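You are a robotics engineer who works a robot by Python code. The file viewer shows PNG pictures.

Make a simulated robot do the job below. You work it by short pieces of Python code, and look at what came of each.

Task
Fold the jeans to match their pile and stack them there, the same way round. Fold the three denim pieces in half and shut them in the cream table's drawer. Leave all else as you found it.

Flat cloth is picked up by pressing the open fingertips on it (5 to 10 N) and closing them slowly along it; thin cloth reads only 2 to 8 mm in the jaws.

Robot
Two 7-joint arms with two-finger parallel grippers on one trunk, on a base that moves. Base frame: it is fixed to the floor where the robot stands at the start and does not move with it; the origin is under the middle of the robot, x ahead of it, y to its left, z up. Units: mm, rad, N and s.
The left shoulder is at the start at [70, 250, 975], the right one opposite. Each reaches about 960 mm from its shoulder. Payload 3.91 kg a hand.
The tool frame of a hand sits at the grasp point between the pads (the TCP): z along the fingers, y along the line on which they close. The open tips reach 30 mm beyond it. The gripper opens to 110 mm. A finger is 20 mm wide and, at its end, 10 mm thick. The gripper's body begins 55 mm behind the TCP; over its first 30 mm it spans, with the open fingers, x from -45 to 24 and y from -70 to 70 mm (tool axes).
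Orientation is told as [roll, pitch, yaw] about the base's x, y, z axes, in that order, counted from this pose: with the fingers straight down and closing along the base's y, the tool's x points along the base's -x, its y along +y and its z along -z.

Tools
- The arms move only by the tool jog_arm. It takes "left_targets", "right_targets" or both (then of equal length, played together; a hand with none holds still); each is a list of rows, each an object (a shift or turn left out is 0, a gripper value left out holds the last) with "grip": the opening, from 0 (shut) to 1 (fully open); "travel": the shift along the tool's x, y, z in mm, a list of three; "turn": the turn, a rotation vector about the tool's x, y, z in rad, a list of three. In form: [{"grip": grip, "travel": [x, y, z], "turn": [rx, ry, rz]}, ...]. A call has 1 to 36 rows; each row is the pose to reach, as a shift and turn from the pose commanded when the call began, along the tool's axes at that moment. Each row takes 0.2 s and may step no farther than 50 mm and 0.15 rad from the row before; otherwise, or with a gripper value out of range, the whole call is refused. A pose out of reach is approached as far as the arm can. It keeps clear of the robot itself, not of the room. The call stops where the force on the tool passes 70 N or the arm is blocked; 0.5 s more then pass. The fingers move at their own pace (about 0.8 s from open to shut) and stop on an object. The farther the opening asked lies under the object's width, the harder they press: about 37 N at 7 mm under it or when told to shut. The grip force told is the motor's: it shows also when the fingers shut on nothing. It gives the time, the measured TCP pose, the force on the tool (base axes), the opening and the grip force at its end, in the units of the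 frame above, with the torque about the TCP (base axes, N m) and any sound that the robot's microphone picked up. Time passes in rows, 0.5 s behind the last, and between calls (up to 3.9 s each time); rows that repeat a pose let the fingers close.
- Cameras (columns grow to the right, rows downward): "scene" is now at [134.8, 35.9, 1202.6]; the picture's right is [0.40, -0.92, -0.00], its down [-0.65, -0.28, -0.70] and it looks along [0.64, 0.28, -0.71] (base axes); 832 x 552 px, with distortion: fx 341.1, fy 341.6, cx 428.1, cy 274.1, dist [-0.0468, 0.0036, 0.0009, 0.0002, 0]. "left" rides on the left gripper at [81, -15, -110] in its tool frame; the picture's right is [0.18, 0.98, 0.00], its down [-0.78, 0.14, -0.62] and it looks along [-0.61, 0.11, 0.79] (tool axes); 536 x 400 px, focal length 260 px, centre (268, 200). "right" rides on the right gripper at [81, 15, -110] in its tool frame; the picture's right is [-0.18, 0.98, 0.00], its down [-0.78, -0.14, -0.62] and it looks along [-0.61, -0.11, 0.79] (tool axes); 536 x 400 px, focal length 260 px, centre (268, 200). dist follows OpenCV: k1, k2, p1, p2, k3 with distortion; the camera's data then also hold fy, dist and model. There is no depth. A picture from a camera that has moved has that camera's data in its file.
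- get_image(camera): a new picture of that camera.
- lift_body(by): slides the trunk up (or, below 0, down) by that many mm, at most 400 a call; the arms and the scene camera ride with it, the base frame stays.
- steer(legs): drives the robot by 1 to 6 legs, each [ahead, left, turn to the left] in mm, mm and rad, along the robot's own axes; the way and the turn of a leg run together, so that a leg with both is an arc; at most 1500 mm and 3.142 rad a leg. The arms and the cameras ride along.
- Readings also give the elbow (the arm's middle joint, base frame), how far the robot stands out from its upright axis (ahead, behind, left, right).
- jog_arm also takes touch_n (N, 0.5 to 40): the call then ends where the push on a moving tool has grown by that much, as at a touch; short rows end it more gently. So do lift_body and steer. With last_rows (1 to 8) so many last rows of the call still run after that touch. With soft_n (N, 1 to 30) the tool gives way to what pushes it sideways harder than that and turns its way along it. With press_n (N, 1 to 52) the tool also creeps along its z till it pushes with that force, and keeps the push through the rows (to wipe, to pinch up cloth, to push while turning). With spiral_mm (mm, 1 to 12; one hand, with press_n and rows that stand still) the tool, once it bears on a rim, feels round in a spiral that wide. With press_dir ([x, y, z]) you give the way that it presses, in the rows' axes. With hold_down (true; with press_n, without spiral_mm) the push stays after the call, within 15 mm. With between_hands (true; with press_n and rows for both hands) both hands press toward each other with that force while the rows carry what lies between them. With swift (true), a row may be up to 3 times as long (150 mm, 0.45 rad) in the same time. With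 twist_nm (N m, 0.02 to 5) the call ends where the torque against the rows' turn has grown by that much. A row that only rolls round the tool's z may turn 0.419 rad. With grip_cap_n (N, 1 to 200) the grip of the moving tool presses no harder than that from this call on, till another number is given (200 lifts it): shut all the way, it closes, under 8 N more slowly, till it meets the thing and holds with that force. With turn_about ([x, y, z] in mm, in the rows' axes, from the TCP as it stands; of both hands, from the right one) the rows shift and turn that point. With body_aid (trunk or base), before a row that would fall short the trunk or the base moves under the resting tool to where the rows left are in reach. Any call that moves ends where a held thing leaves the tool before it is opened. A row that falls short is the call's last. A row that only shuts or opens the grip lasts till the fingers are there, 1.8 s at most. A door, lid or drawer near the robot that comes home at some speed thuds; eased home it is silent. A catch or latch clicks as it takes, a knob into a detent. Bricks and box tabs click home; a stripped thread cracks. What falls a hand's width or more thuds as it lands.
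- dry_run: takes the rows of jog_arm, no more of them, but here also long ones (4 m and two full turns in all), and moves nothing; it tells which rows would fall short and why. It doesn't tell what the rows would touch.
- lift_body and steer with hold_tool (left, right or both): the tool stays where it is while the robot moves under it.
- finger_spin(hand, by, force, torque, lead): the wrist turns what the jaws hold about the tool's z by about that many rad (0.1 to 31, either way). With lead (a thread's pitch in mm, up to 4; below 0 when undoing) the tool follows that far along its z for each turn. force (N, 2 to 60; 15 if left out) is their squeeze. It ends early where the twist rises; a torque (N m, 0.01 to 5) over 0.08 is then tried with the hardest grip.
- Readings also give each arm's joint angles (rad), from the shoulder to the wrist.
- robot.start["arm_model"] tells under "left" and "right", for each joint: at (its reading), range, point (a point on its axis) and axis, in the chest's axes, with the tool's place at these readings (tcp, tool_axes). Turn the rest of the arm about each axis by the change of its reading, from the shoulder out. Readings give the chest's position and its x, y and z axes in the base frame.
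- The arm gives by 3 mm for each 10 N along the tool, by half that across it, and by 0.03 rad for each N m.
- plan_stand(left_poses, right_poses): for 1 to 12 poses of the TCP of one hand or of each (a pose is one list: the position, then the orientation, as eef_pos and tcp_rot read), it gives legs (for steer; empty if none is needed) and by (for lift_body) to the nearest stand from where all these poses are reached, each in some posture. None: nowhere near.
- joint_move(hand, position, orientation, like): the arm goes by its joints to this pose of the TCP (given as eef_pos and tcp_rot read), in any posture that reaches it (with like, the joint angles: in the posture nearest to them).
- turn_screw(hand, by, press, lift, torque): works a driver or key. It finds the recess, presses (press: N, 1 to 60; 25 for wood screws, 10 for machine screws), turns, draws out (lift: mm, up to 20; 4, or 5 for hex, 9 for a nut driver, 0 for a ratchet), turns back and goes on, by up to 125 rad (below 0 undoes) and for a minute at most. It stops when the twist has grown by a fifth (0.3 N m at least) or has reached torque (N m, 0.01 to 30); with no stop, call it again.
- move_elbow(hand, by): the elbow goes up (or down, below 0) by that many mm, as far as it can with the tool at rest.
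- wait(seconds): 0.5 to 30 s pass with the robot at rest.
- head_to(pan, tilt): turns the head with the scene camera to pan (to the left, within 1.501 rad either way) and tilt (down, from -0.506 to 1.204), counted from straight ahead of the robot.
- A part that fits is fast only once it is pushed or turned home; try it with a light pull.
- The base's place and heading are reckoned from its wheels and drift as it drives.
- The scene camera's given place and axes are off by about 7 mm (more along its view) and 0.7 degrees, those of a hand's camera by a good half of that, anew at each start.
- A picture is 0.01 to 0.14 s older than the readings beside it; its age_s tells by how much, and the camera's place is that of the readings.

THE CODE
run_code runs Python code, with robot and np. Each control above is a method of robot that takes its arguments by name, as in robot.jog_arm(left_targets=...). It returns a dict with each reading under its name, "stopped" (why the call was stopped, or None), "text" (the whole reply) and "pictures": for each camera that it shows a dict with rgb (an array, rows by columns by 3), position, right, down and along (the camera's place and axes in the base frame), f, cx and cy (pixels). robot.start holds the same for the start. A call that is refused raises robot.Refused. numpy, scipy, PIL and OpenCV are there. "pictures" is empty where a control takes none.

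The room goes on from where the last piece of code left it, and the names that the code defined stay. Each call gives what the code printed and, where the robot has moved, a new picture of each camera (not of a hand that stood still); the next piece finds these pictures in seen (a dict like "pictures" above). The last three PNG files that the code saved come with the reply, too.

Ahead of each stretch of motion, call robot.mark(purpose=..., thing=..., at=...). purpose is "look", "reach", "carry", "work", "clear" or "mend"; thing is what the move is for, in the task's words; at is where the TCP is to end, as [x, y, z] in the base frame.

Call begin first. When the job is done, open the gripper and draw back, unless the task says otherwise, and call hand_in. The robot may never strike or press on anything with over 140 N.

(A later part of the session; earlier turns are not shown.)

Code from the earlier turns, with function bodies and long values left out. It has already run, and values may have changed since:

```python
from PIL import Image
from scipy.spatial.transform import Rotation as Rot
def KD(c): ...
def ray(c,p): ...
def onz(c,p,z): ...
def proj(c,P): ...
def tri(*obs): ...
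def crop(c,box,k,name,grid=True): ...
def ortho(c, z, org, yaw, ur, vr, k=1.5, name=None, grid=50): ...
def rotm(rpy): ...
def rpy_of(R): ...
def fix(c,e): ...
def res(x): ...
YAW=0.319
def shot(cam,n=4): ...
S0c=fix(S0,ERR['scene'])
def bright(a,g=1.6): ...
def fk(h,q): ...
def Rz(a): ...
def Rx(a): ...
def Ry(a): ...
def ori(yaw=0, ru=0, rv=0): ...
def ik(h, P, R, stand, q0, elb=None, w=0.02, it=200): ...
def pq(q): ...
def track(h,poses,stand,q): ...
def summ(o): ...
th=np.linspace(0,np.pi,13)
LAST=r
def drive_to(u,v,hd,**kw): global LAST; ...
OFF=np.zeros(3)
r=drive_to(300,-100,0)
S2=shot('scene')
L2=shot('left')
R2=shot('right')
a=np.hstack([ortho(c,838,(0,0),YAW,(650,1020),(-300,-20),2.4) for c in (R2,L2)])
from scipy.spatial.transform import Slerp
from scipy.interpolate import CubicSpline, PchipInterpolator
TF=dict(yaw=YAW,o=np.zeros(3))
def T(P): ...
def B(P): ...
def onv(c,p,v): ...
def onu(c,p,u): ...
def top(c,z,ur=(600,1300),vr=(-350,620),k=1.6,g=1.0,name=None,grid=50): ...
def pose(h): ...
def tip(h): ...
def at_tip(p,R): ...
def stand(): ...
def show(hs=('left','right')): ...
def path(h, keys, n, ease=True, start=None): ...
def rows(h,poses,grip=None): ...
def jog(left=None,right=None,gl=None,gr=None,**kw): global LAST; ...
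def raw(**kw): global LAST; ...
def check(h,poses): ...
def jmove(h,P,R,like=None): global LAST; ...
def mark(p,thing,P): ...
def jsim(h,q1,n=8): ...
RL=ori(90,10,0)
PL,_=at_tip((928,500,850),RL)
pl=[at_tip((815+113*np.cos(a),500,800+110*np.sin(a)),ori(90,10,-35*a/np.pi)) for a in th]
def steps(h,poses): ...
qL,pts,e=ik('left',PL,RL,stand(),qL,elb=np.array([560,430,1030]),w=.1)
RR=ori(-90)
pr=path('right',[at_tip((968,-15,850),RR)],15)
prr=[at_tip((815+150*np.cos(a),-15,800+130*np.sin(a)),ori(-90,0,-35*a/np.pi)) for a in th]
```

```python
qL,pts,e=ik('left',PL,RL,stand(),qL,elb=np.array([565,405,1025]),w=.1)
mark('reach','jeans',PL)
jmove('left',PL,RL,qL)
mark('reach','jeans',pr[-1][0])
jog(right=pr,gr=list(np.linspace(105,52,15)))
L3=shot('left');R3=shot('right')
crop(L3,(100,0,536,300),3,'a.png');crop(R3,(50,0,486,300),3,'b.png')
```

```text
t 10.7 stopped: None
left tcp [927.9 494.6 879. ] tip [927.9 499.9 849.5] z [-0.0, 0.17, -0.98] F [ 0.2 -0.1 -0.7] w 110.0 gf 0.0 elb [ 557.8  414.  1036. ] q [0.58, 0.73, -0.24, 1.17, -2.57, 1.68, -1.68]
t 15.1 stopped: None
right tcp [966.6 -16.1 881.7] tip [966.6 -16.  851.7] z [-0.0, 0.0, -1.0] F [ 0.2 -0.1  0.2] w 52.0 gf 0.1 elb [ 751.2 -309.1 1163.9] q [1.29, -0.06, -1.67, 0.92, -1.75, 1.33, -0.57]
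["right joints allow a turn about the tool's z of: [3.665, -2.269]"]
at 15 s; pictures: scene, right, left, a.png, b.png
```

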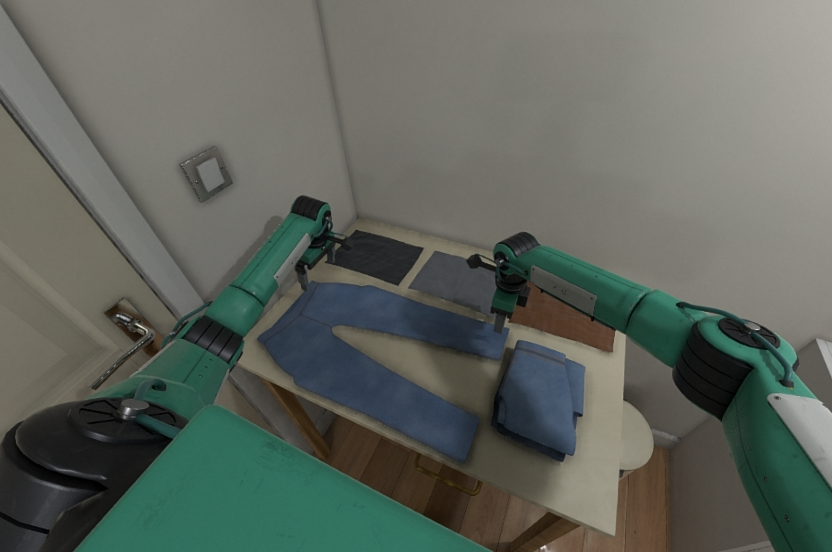

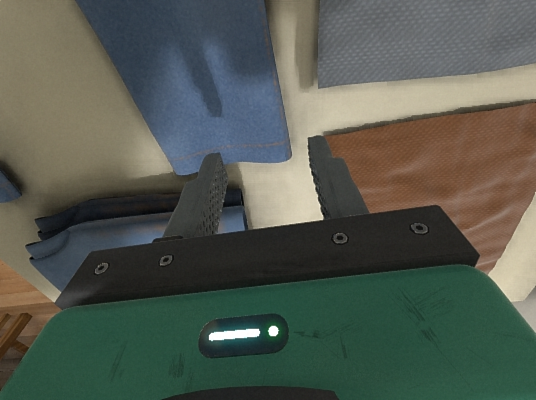

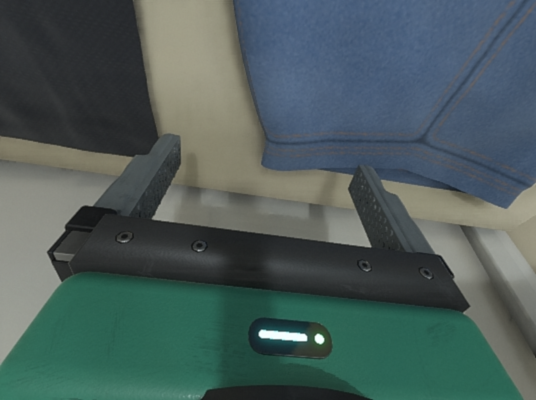

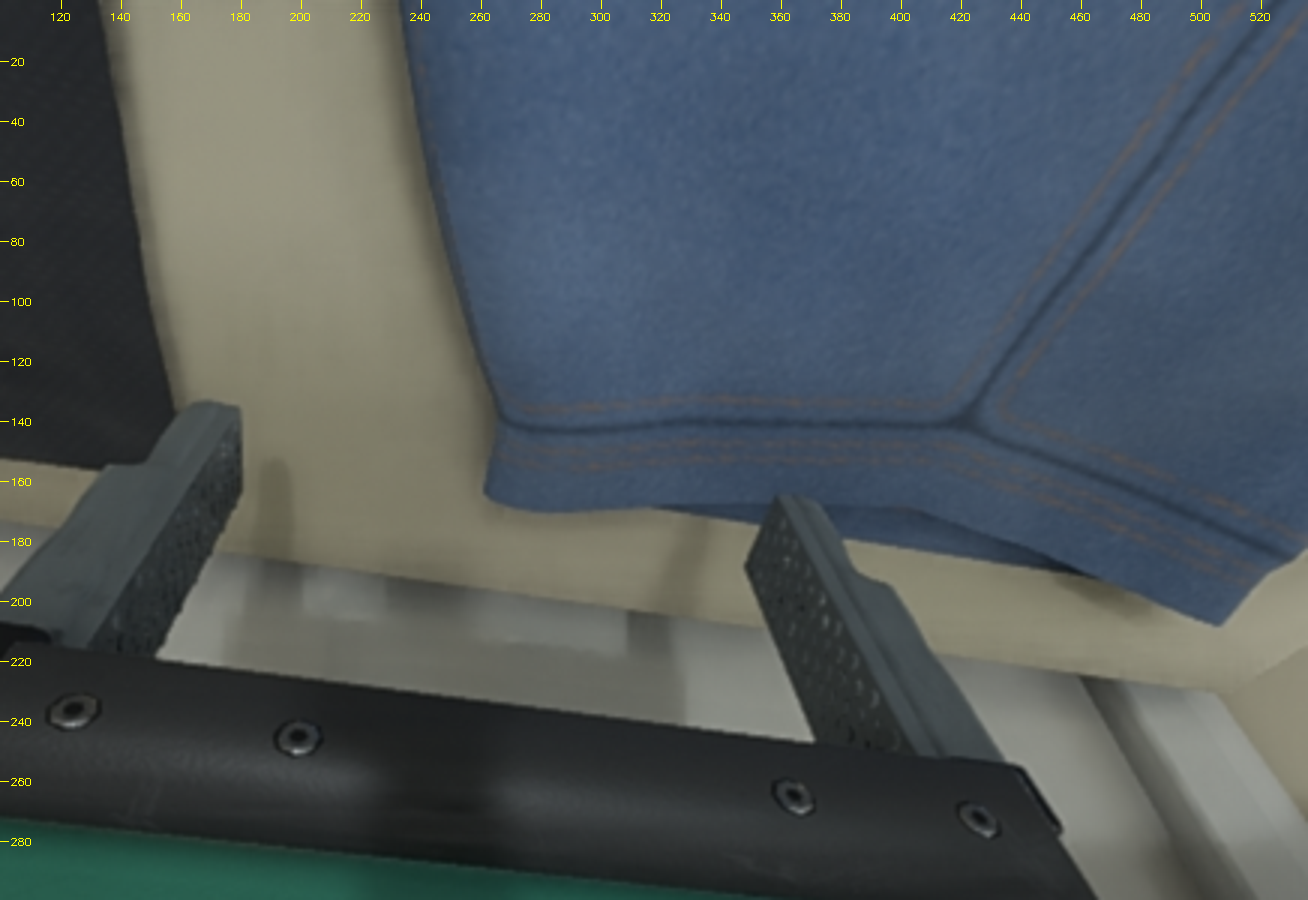

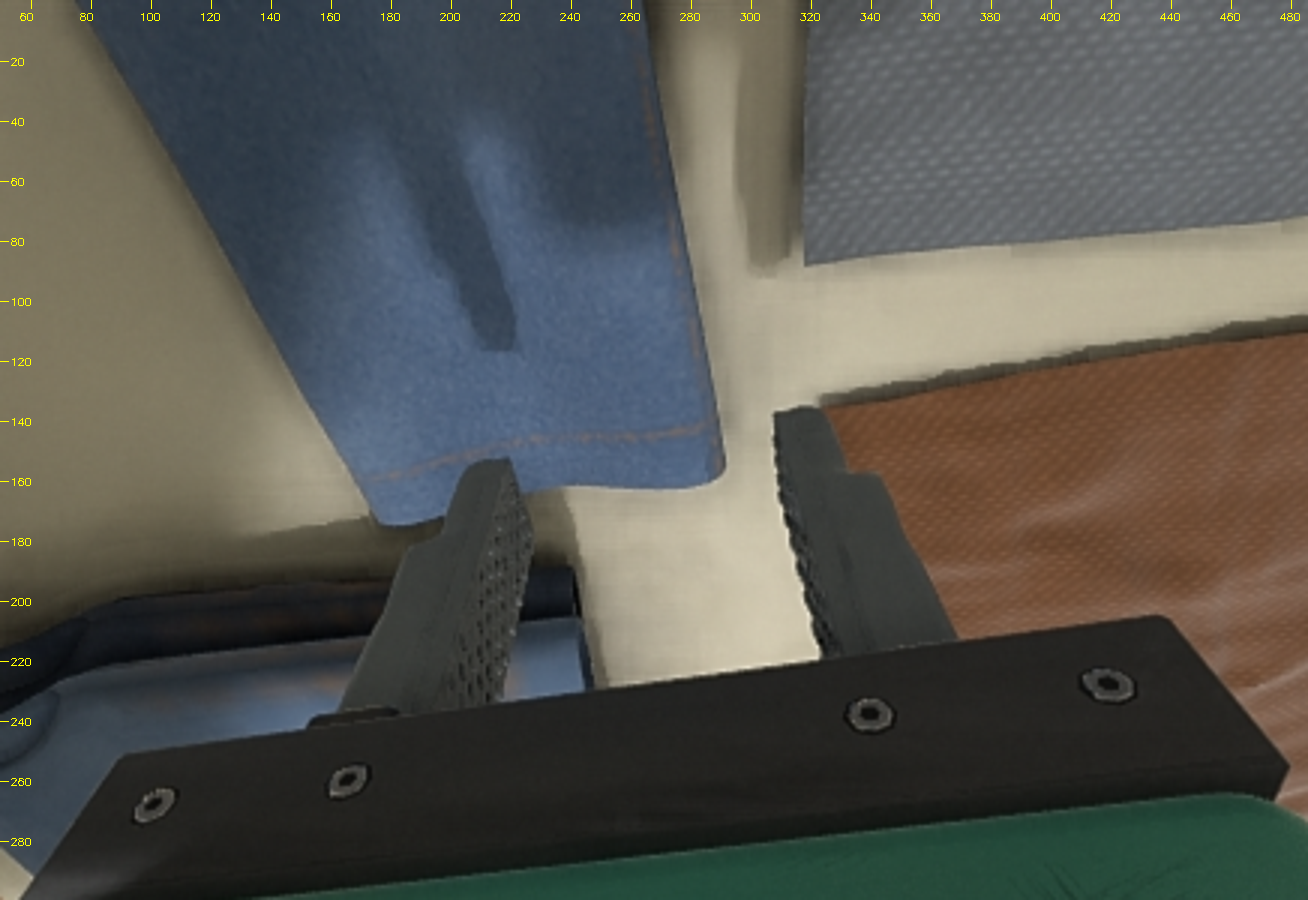

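```python
for z in (800,806,812):
    print(z,'R hem corner',T(onz(R3,(291,157),z)),'edge',T(onz(R3,(284,110),z)),'grey',T(onz(R3,(318,87),z)),'| L seam',T(onz(L3,(266,139),z)),'edge',T(onz(L3,(259,115),z)),'corner',T(onz(L3,(262,164),z)))
print(T(tri((R3,(291,157)),(S2,(508.7,328.3)))[0]),T(tri((L3,(262,165)),(S2,(311.5,280.5)))[0]))
a=np.hstack([top(L3,806,(780,1050),(400,600),3.5),top(R3,806,(780,1050),(-100,100),3.5)]);Image.fromarray(a).save('a.png')
```

```text
800 R hem corner [981.  -44.4 800. ] edge [980.6  -4.7 800. ] grey [1006.3    7.2  800. ] | L seam [929.4 521.  800. ] edge [938.1 501.3 800. ] corner [928.5 547.1 800. ]
806 R hem corner [980.9 -41.1 806. ] edge [980.6  -2.6 806. ] grey [1005.5    8.9  806. ] | L seam [929.9 516.9 806. ] edge [938.3 497.8 806. ] corner [929.  542.1 806. ]
812 R hem corner [980.9 -37.8 812. ] edge [980.6  -0.5 812. ] grey [1004.7   10.6  812. ] | L seam [930.4 512.8 812. ] edge [938.5 494.4 812. ] corner [929.5 537.1 812. ]
[980.7 -37.1 812.5] [929.5 535.6 811.3]
at 15 s; pictures: a.png
```

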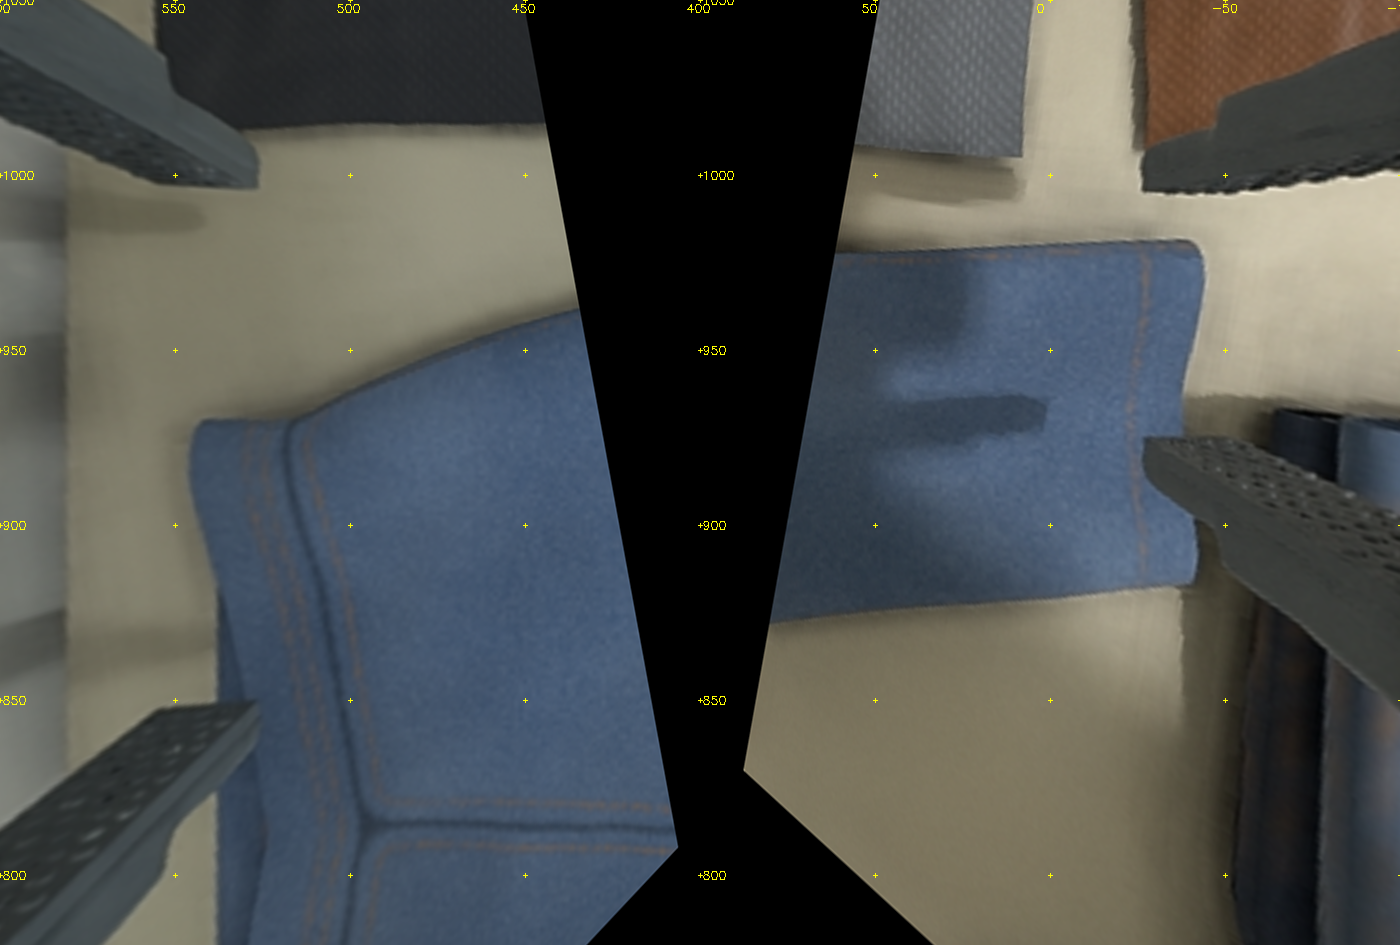

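```python
a=path('left',[at_tip((922,500,813),RL)],5);b=path('right',[at_tip((962,-14,812),RR)],5)
mark('reach','jeans',at_tip((922,500,800),RL)[0])
jog(left=a,right=b,gl=[85,60,50,50,50],gr=50)
raw(left_targets=[{}]*6,right_targets=[{}]*6,press_n=7)
```

```text
t 16.6 stopped: None
left tcp [921.7 494.8 842.8] tip [921.8 500.  813.3] z [0.0, 0.17, -0.98] F [ 0.2 -0.2  0.1] w 50.4 gf 0.1 elb [ 547.5  426.9 1043. ] q [0.57, 0.78, -0.38, 1.14, -2.47, 1.57, -1.62]
right tcp [962.2 -13.  842.4] tip [962.1 -13.  812.4] z [-0.0, -0.0, -1.0] F [-0.1  0.1  0.3] w 49.0 gf 0.1 elb [ 742.3 -296.8 1142.9] q [1.24, -0.09, -1.69, 0.84, -1.77, 1.28, -0.6]
["left joints allow a turn about the tool's z of: [1.396, -4.712]", "right joints allow a turn about the tool's z of: [3.665, -2.269]"]
t 17.9 stopped: None
left tcp [922.4 495.6 835.5] tip [922.4 500.8 805.9] z [-0.0, 0.17, -0.99] F [ 0.2 -1.1  6.6] w 50.6 gf 0.2 elb [ 551.1  424.6 1041.9] q [0.58, 0.77, -0.38, 1.11, -2.47, 1.55, -1.63]
right tcp [962.4 -13.5 834.3] tip [962.3 -13.5 804.3] z [-0.0, 0.0, -1.0] F [-0.1 -0.3  7.4] w 49.2 gf 0.4 elb [ 740.3 -290.7 1137.9] q [1.22, -0.1, -1.69, 0.81, -1.77, 1.27, -0.62]
["left joints allow a turn about the tool's z of: [1.396, -4.712]", "right joints allow a turn about the tool's z of: [3.665, -2.269]"]
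at 18 s; pictures: scene, right, left
```

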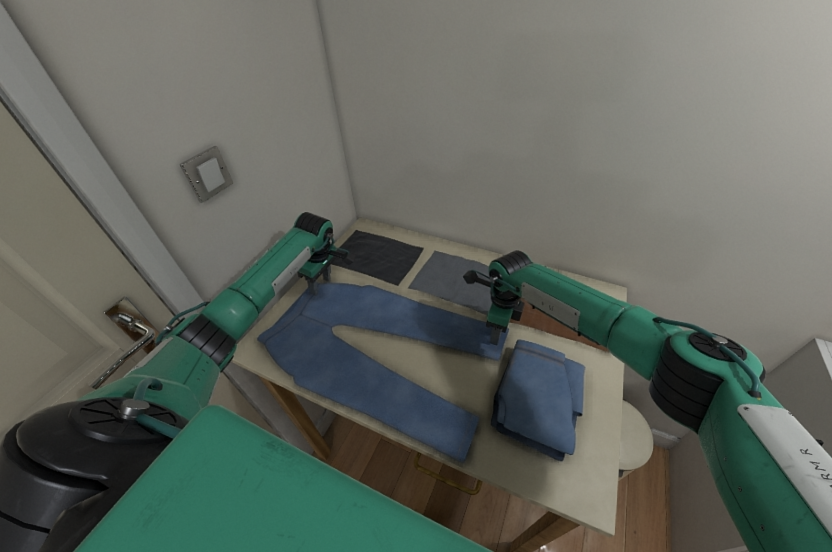

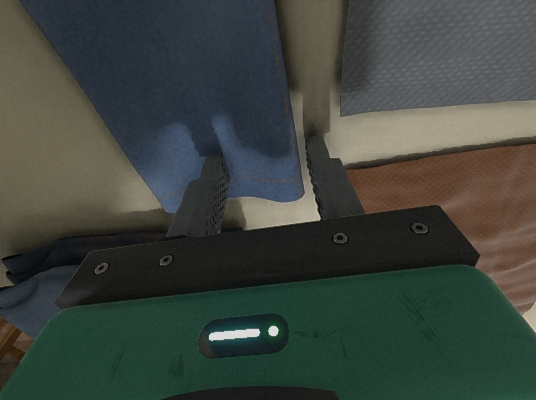

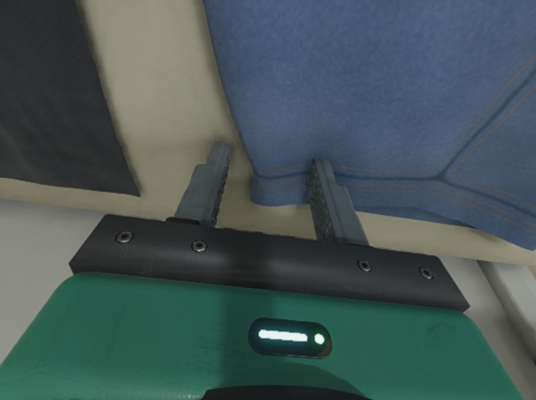

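```python
mark('work','jeans',pose('left')[0])
g=[dict(grip=float(x)/110) for x in (44,38,32,26,20,14,7,0,0)]
raw(left_targets=g,right_targets=g,press_n=7)
L4=shot('left');R4=shot('right')
crop(L4,(150,50,420,260),5,'a.png');crop(R4,(130,50,400,260),5,'b.png')
```

```text
t 26.1 stopped: None
left tcp [922.  495.5 836. ] tip [922.1 500.7 806.5] z [0.0, 0.17, -0.98] F [-0.2 -1.7  6.7] w 7.8 gf 18.5 elb [ 550.1  425.1 1042. ] q [0.58, 0.78, -0.39, 1.11, -2.47, 1.55, -1.62]
right tcp [961.4 -12.4 834.8] tip [961.3 -12.4 804.8] z [-0.0, 0.0, -1.0] F [-1.6  1.3  7.1] w 7.6 gf 8.6 elb [ 739.9 -291.6 1138.1] q [1.22, -0.1, -1.69, 0.82, -1.77, 1.27, -0.62]
["left joints allow a turn about the tool's z of: [1.396, -4.712]", "right joints allow a turn about the tool's z of: [3.665, -2.269]"]
at 26 s; pictures: scene, right, left, a.png, b.png
```

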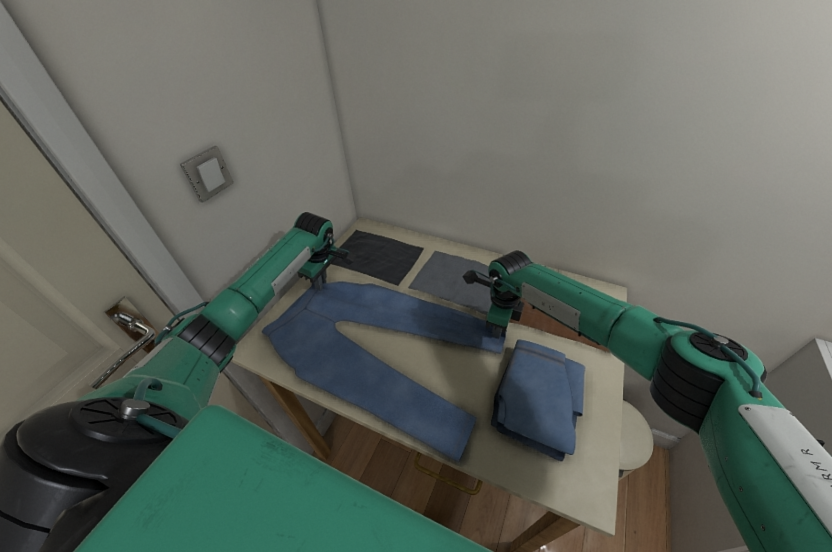

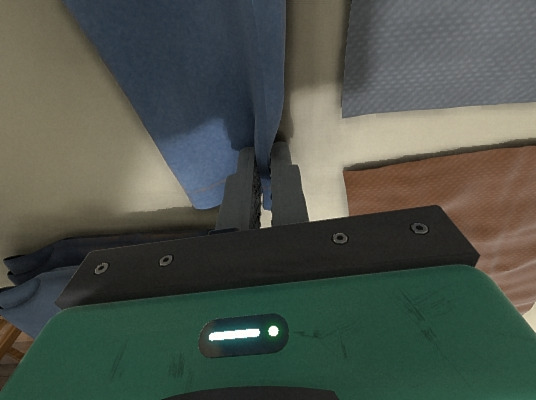

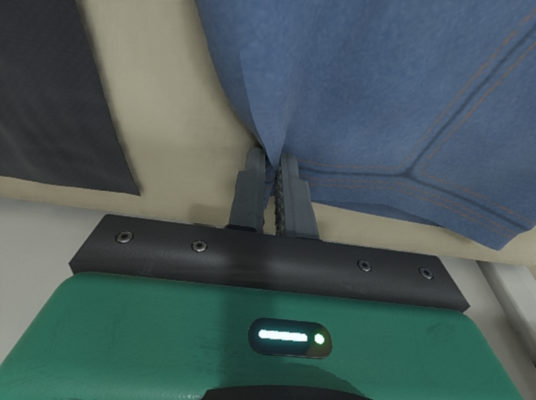

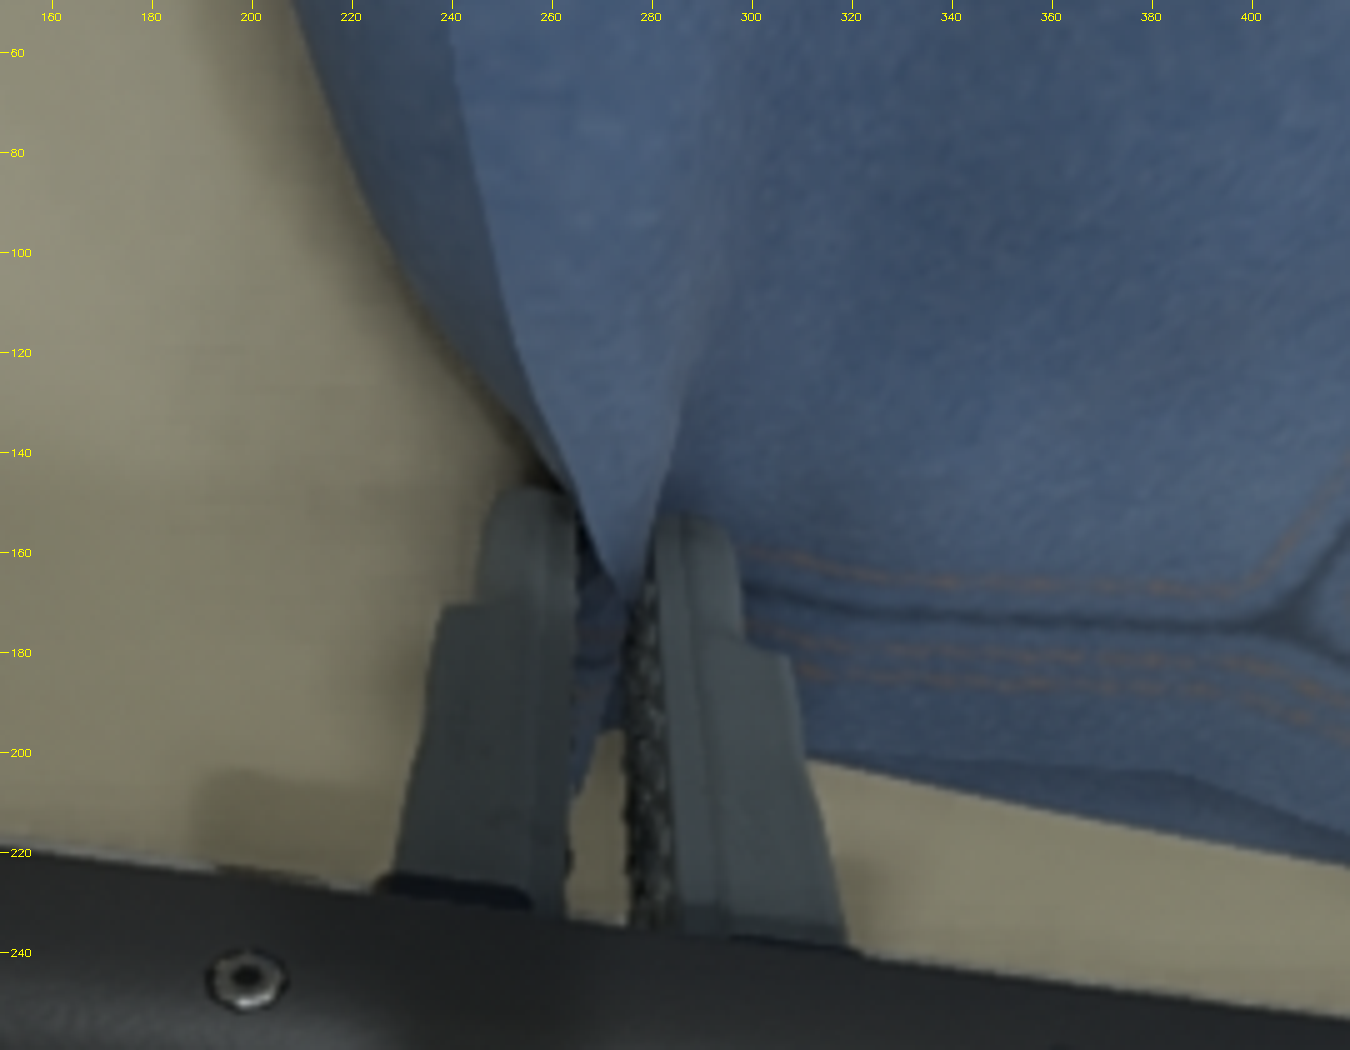

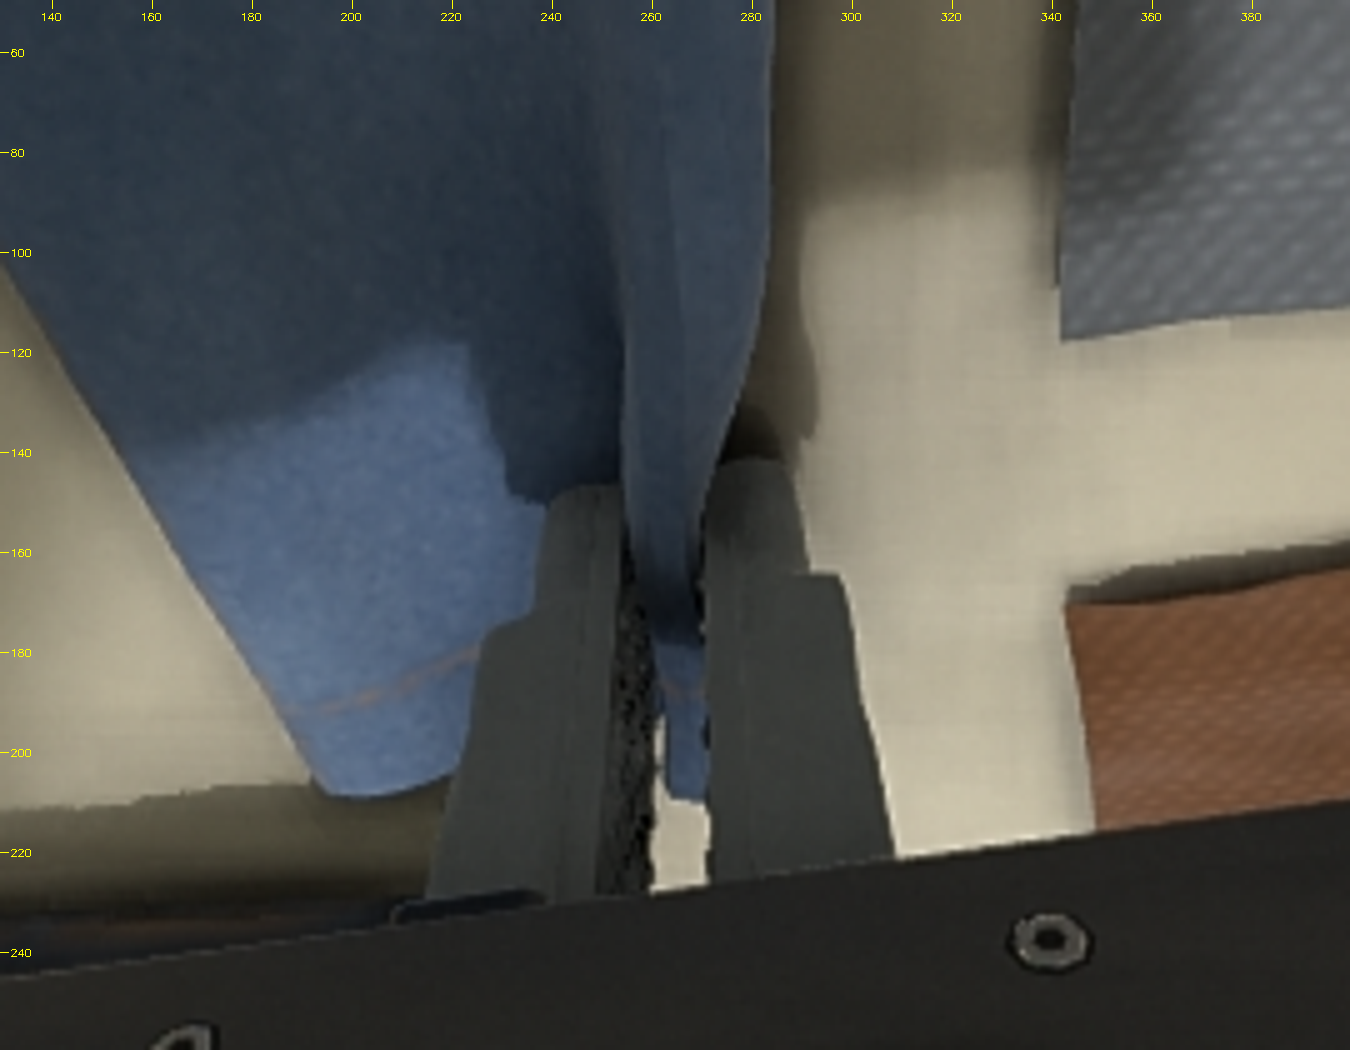

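```python
S4=shot('scene');top(S4,805,(600,1050),(-100,620),2.2,1.7,'a.png');
```

```text
at 26 s; pictures: a.png
```

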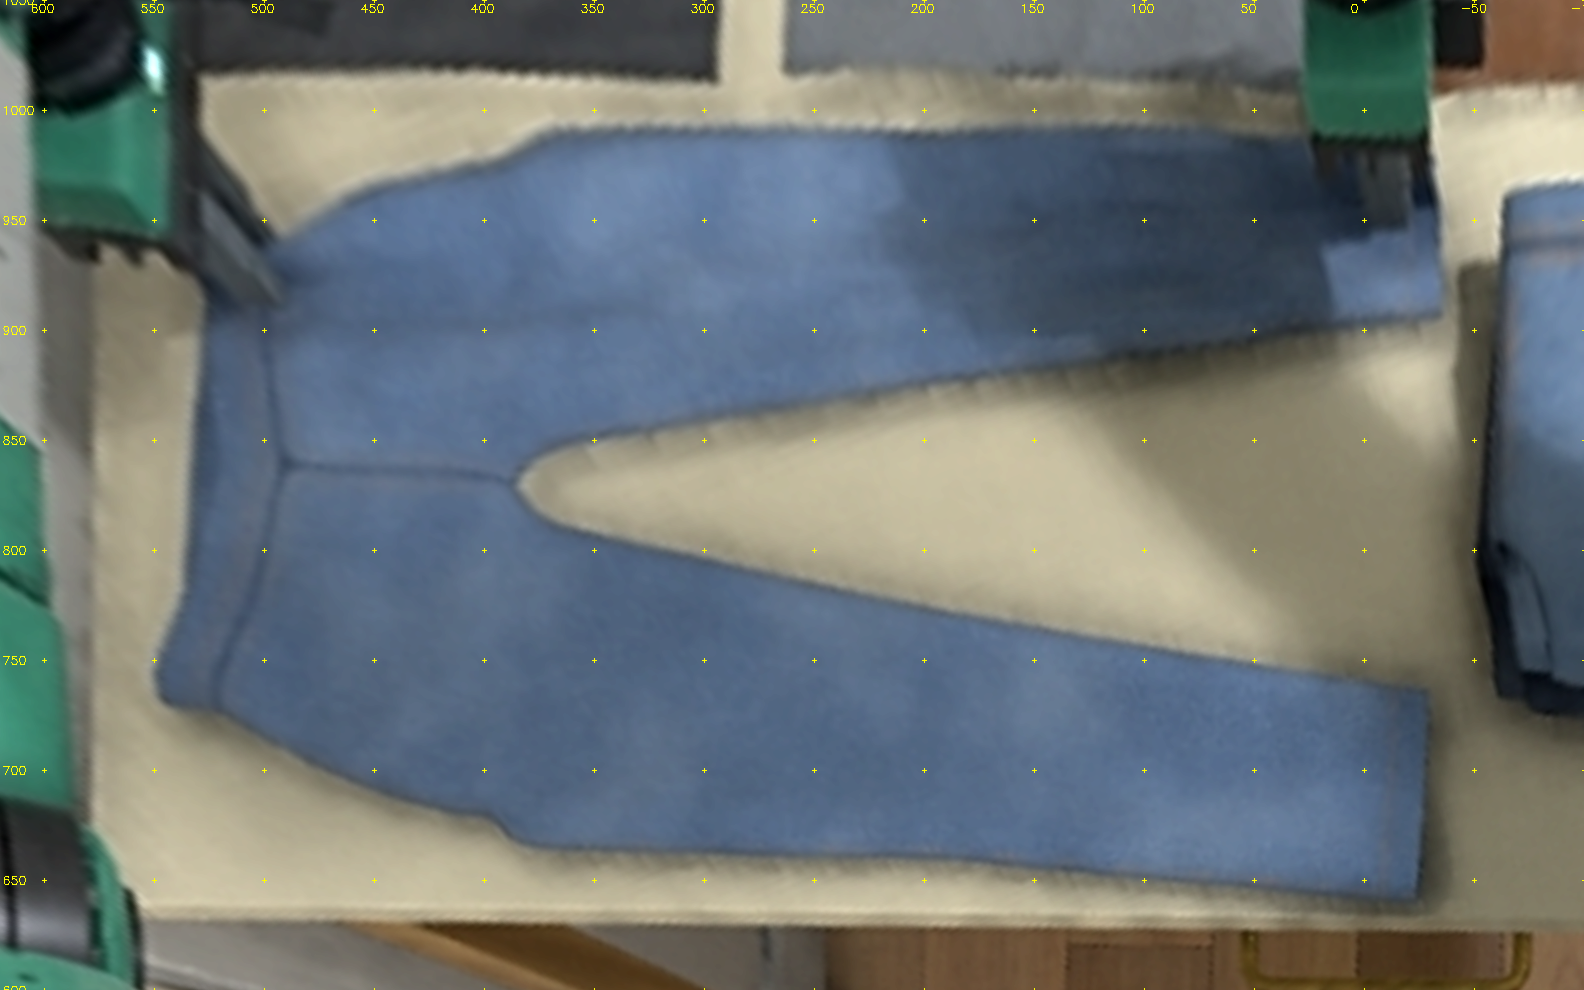

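```python
HND=np.array([[u,545,1018] for u in np.linspace(434,542,8)]+[[541,v,1020] for v in (560,580,600)])
def clear(o):
    dh=1e9;dw=1e9;dt=1e9
    for q,pts,_,_ in o:
        for a,b,ra,rb in((pts[1],pts[3],70,68),(pts[3],pts[5],68,50)):
            for t in np.linspace(0,1,12):
                p=a+(b-a)*t;rr=ra+(rb-ra)*t
                dh=min(dh,np.linalg.norm(HND-p,axis=1).min()-rr-12)
                dw=min(dw,(590 if 590<p[0]<900 else 605)-p[1]-rr,1285-p[0]-rr)
                c=np.clip(p,[634,-320,600],[1268,581,798]);dt=min(dt,np.linalg.norm(p-c)-rr)
    return f"handle {dh:.0f} wall {dw:.0f} table {dt:.0f}"
def check(h,poses,dry=False):
    o=track(h,poses,stand(),LAST[h+'_joint angles'])
    print(h,steps(h,poses),summ(o),clear(o),'|',robot.dry_run(**{h+'_targets':rows(h,poses)})['text'] if dry else '')
n=20
t=np.arange(1,n+1)/n;t=.5*t+.5*t*t*(3-2*t);A=t*np.pi
arcL=[at_tip((842+80*np.cos(a),500.7+4*a/np.pi,806.5+16*a/np.pi+80*np.sin(a)**.8),ori(90,10,-38*a/np.pi)) for a in A]
arcR=[at_tip((821+140*np.cos(a),-12.4+8*a/np.pi,805+17*a/np.pi+112*np.sin(a)**.8),ori(-90,0,-38*a/np.pi)) for a in A]
check('left',arcL);check('right',arcR)
```

```text
left (16.8, 0.041) elb v 430..501 z 1029..1078 u 260..549 err 0.1 marg 0.37 q0 [0.58, 0.79, -0.38, 1.14, -2.46, 1.57, -1.62] q1 [-0.51, 0.8, 0.36, 1.87, -2.5, 0.87, -1.44] handle -6 wall 36 table 151 | 
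right (28.5, 0.041) elb v -371..-292 z 1134..1214 u 738..762 err 0.0 marg 0.25 q0 [1.25, -0.08, -1.69, 0.87, -1.77, 1.29, -0.58] q1 [1.23, -0.11, -2.14, 1.92, -2.62, 1.65, 0.71] handle 488 wall 279 table 172 |
at 26 s; pictures: none, as the robot has not moved
```

```python
for el in ([560,400,1015],[565,385,1005]):
  for ru in (10,20):
    q,pts,e=ik('left',*pose('left'),stand(),LAST['left_joint angles'],elb=np.array(el),w=.1)
    arcL=[at_tip((842+80*np.cos(a),500.7+4*a/np.pi,806.5+16*a/np.pi+80*np.sin(a)**.8),ori(90,10+(ru-10)*np.sin(a)**.5,-38*a/np.pi)) for a in A]
    o=track('left',arcL,stand(),q);print(pts[3],ru,summ(o),clear(o))
print(track('left',[pose('left')],stand(),LAST['left_joint angles'])[0][1][3])
```

```text
[ 556.8  397.4 1017.5] 10 elb v 374..442 z 957..1018 u 272..553 err 0.0 marg 0.22 q0 [0.54, 0.68, -0.17, 1.14, -2.64, 1.63, -1.72] q1 [-0.37, 0.56, 0.49, 1.87, -2.53, 1.05, -1.72] handle 22 wall 74 table 149
[ 556.8  397.4 1017.5] 20 elb v 401..449 z 984..1017 u 263..551 err 0.0 marg 0.16 q0 [0.53, 0.68, -0.19, 1.17, -2.68, 1.63, -1.69] q1 [-0.43, 0.66, 0.43, 1.87, -2.51, 0.97, -1.6] handle 19 wall 74 table 151
[ 560.3  382.7 1006.8] 10 elb v 342..416 z 934..1007 u 286..557 err 0.0 marg 0.14 q0 [0.53, 0.63, -0.08, 1.14, -2.73, 1.66, -1.77] q1 [-0.31, 0.46, 0.55, 1.87, -2.55, 1.11, -1.83] handle 39 wall 74 table 147
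[ 560.3  382.7 1006.8] 20 elb v 373..421 z 955..1005 u 272..555 err 0.0 marg 0.08 q0 [0.52, 0.63, -0.1, 1.17, -2.76, 1.65, -1.74] q1 [-0.37, 0.56, 0.49, 1.87, -2.53, 1.05, -1.72] handle 36 wall 74 table 149
[ 553.   425.2 1043.9]
at 26 s; pictures: none, as the robot has not moved
```

```python
arcL=[at_tip((842+80*np.cos(a),500.7+4*a/np.pi,806.5+16*a/np.pi+80*np.sin(a)**.8),ori(90,10,-38*a/np.pi)) for a in A]
mark('work','jeans',arcL[-1][0])
LAST=robot.move_elbow(hand='left',by=-35);show(['left'])
jog(left=arcL[:11],right=arcR[:11])
S5=shot('scene');crop(bright(S5['rgb']),(230,220,600,480),4,'a.png')
```

```text
t 27.0 stopped: None
left tcp [922.3 495.7 836.1] tip [922.4 500.8 806.5] z [0.0, 0.17, -0.99] F [ 0.4 -0.9  5.8] w 7.6 gf 18.8 elb [ 556.9  384.9 1005.9] q [0.53, 0.63, -0.1, 1.11, -2.72, 1.63, -1.76]
t 29.8 stopped: None
left tcp [816.7 498.2 918.8] tip [827.3 503.3 891.2] z [0.35, 0.17, -0.92] F [ 0.4 -1.4 -1. ] w 6.6 gf 14.0 elb [ 381.1  468.1 1030. ] q [-0.06, 0.9, 0.19, 1.78, -2.41, 1.43, -1.49]
right tcp [783.7  -8.2 948.1] tip [794.7  -8.1 920.2] z [0.37, 0.0, -0.93] F [-0.   1.3  0. ] w 6.6 gf 4.3 elb [ 761.8 -369.3 1205. ] q [1.41, 0.09, -1.81, 1.83, -2.17, 1.45, 0.26]
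["left joints allow a turn about the tool's z of: [1.745, -4.887]", "right joints allow a turn about the tool's z of: [3.316, -3.491]"]
at 30 s; pictures: scene, right, left, a.png
```

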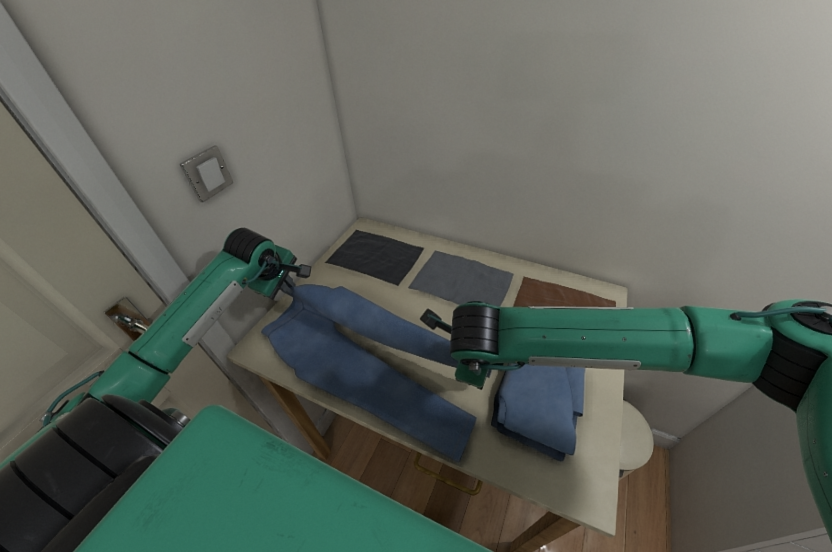

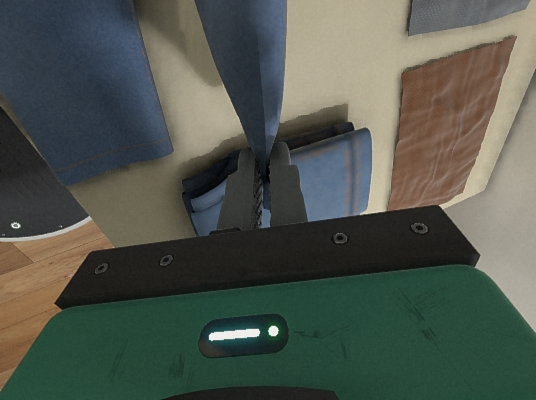

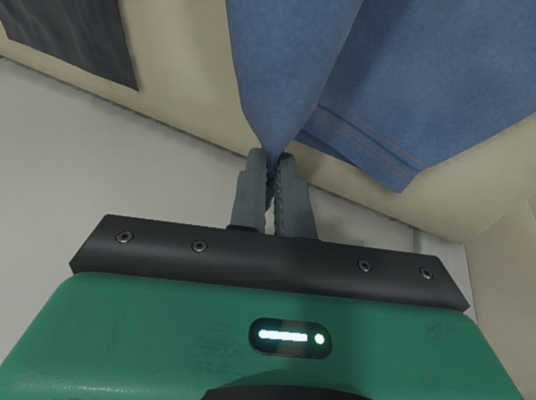

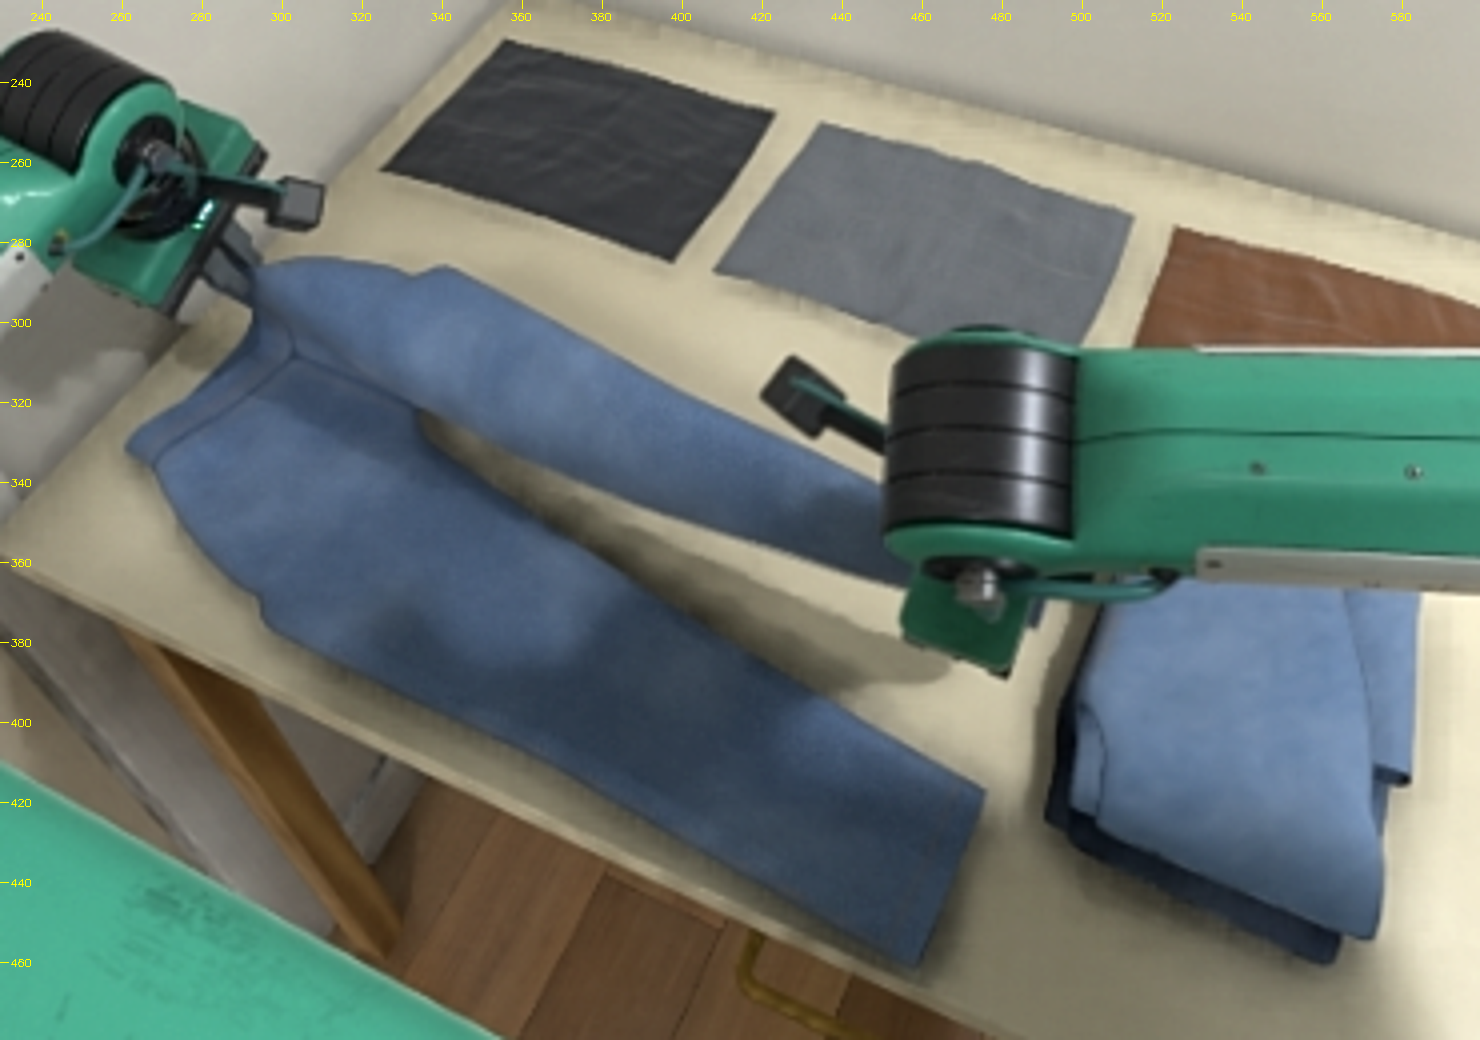

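```python
crop(bright(S4['rgb']),(70,280,200,400),6,'a.png');crop(bright(S5['rgb']),(0,220,300,480),4,'b.png')
print(T(tri((S0c,(79,152)),(S4,(151,332)))[0]),tri((S0c,(79,152)),(S4,(151,332)))[1],T(tri((S0c,(11,194)),(S4,(94,386)))[0]),T(tri((S0c,(46,150)),(S4,(123,319)))[0]))
for el in ([381,468,1030],[400,420,980],[410,390,960]):
    q,pts,e=ik('left',*pose('left'),stand(),LAST['left_joint angles'],elb=np.array(el),w=.1)
    o=track('left',arcL[10:],stand(),q);print(pts[3],summ(o),clear(o))
```

```text
[ 558.1  566.4 1011.3] [0.6, 0.6] [ 441.5  558.6 1011.4] [ 556.4  630.7 1018.2]
[ 385.5  469.4 1029.7] elb v 407..470 z 986..1030 u 263..384 err 0.0 marg 0.36 q0 [-0.06, 0.9, 0.19, 1.78, -2.41, 1.44, -1.49] q1 [-0.43, 0.66, 0.43, 1.87, -2.51, 0.97, -1.6] handle 1 wall 67 table 151
[401.8 421.4 979.3] elb v 351..422 z 940..979 u 281..401 err 0.0 marg 0.31 q0 [0.01, 0.72, 0.31, 1.78, -2.55, 1.56, -1.65] q1 [-0.33, 0.49, 0.53, 1.87, -2.54, 1.09, -1.8] handle 34 wall 74 table 148
[414.6 393.8 958. ] elb v 321..394 z 921..958 u 297..414 err 0.0 marg 0.23 q0 [0.05, 0.63, 0.37, 1.78, -2.63, 1.62, -1.74] q1 [-0.27, 0.4, 0.59, 1.87, -2.57, 1.15, -1.9] handle 44 wall 74 table 145
at 30 s; pictures: a.png, b.png
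```

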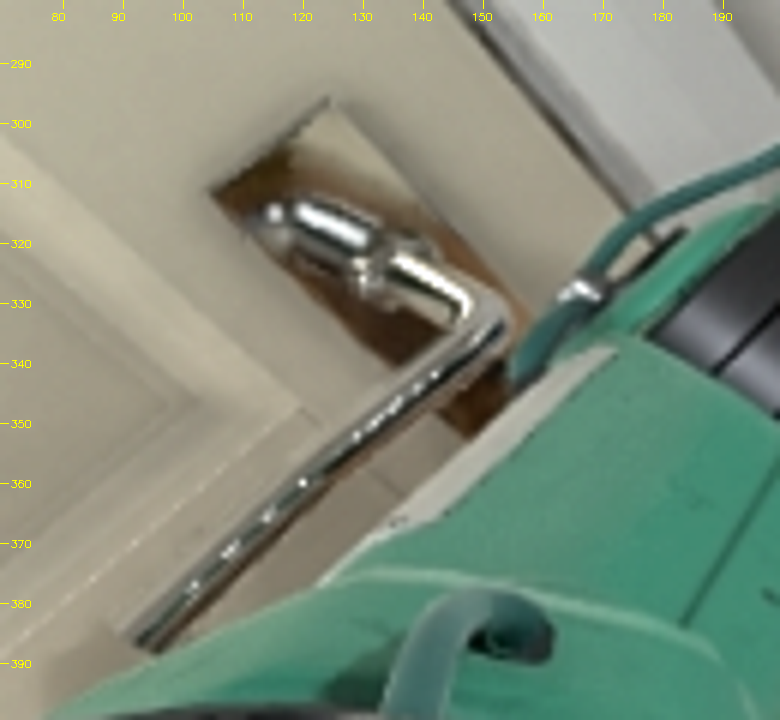

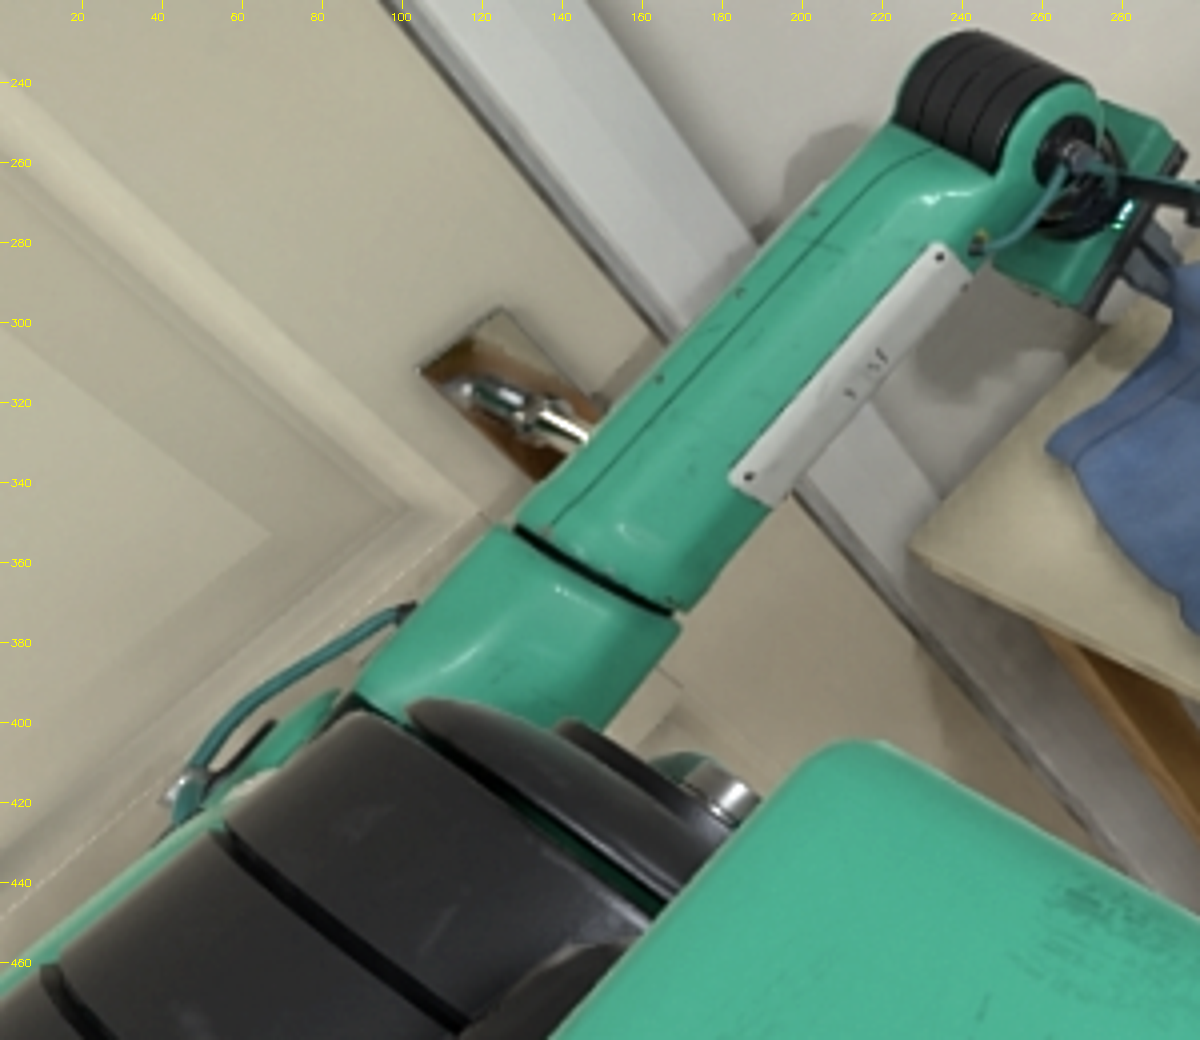

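```python
HND=np.array([[u,560,1011] for u in np.linspace(441,558,8)]+[[557,v,1012] for v in (580,600)])
LAST=robot.move_elbow(hand='left',by=-65);show(['left'])
jog(left=arcL[11:18],right=arcR[11:18])
S5=shot('scene');crop(bright(S5['rgb']),(230,220,600,480),4,'a.png');top(S5,810,(600,1050),(-100,620),2.2,1.7,'b.png');
```

```text
t 31.6 stopped: None
left tcp [815.8 498.6 919.1] tip [826.5 503.7 891.5] z [0.35, 0.17, -0.92] F [ 0.3 -1.6 -0.7] w 6.6 gf 14.6 elb [403.8 400.3 963.9] q [0.03, 0.65, 0.35, 1.78, -2.6, 1.59, -1.72]
t 33.6 stopped: None
left tcp [745.7 499.  866.8] tip [762.9 504.3 842.8] z [0.57, 0.18, -0.8] F [-0.4 -1.9 -0.7] w 6.6 gf 14.0 elb [286.  362.5 945.2] q [-0.31, 0.52, 0.53, 1.91, -2.55, 1.18, -1.76]
right tcp [665.7  -5.  875.5] tip [683.2  -4.9 851.1] z [0.58, 0.0, -0.81] F [0.3 2.3 0.4] w 6.4 gf 4.6 elb [ 744.  -304.6 1144.9] q [1.26, -0.08, -2.07, 1.98, -2.56, 1.66, 0.68]
["left joints allow a turn about the tool's z of: [2.443, -5.411]", "right joints allow a turn about the tool's z of: [2.618, -4.014]"]
at 34 s; pictures: scene, right, left, a.png, b.png
```

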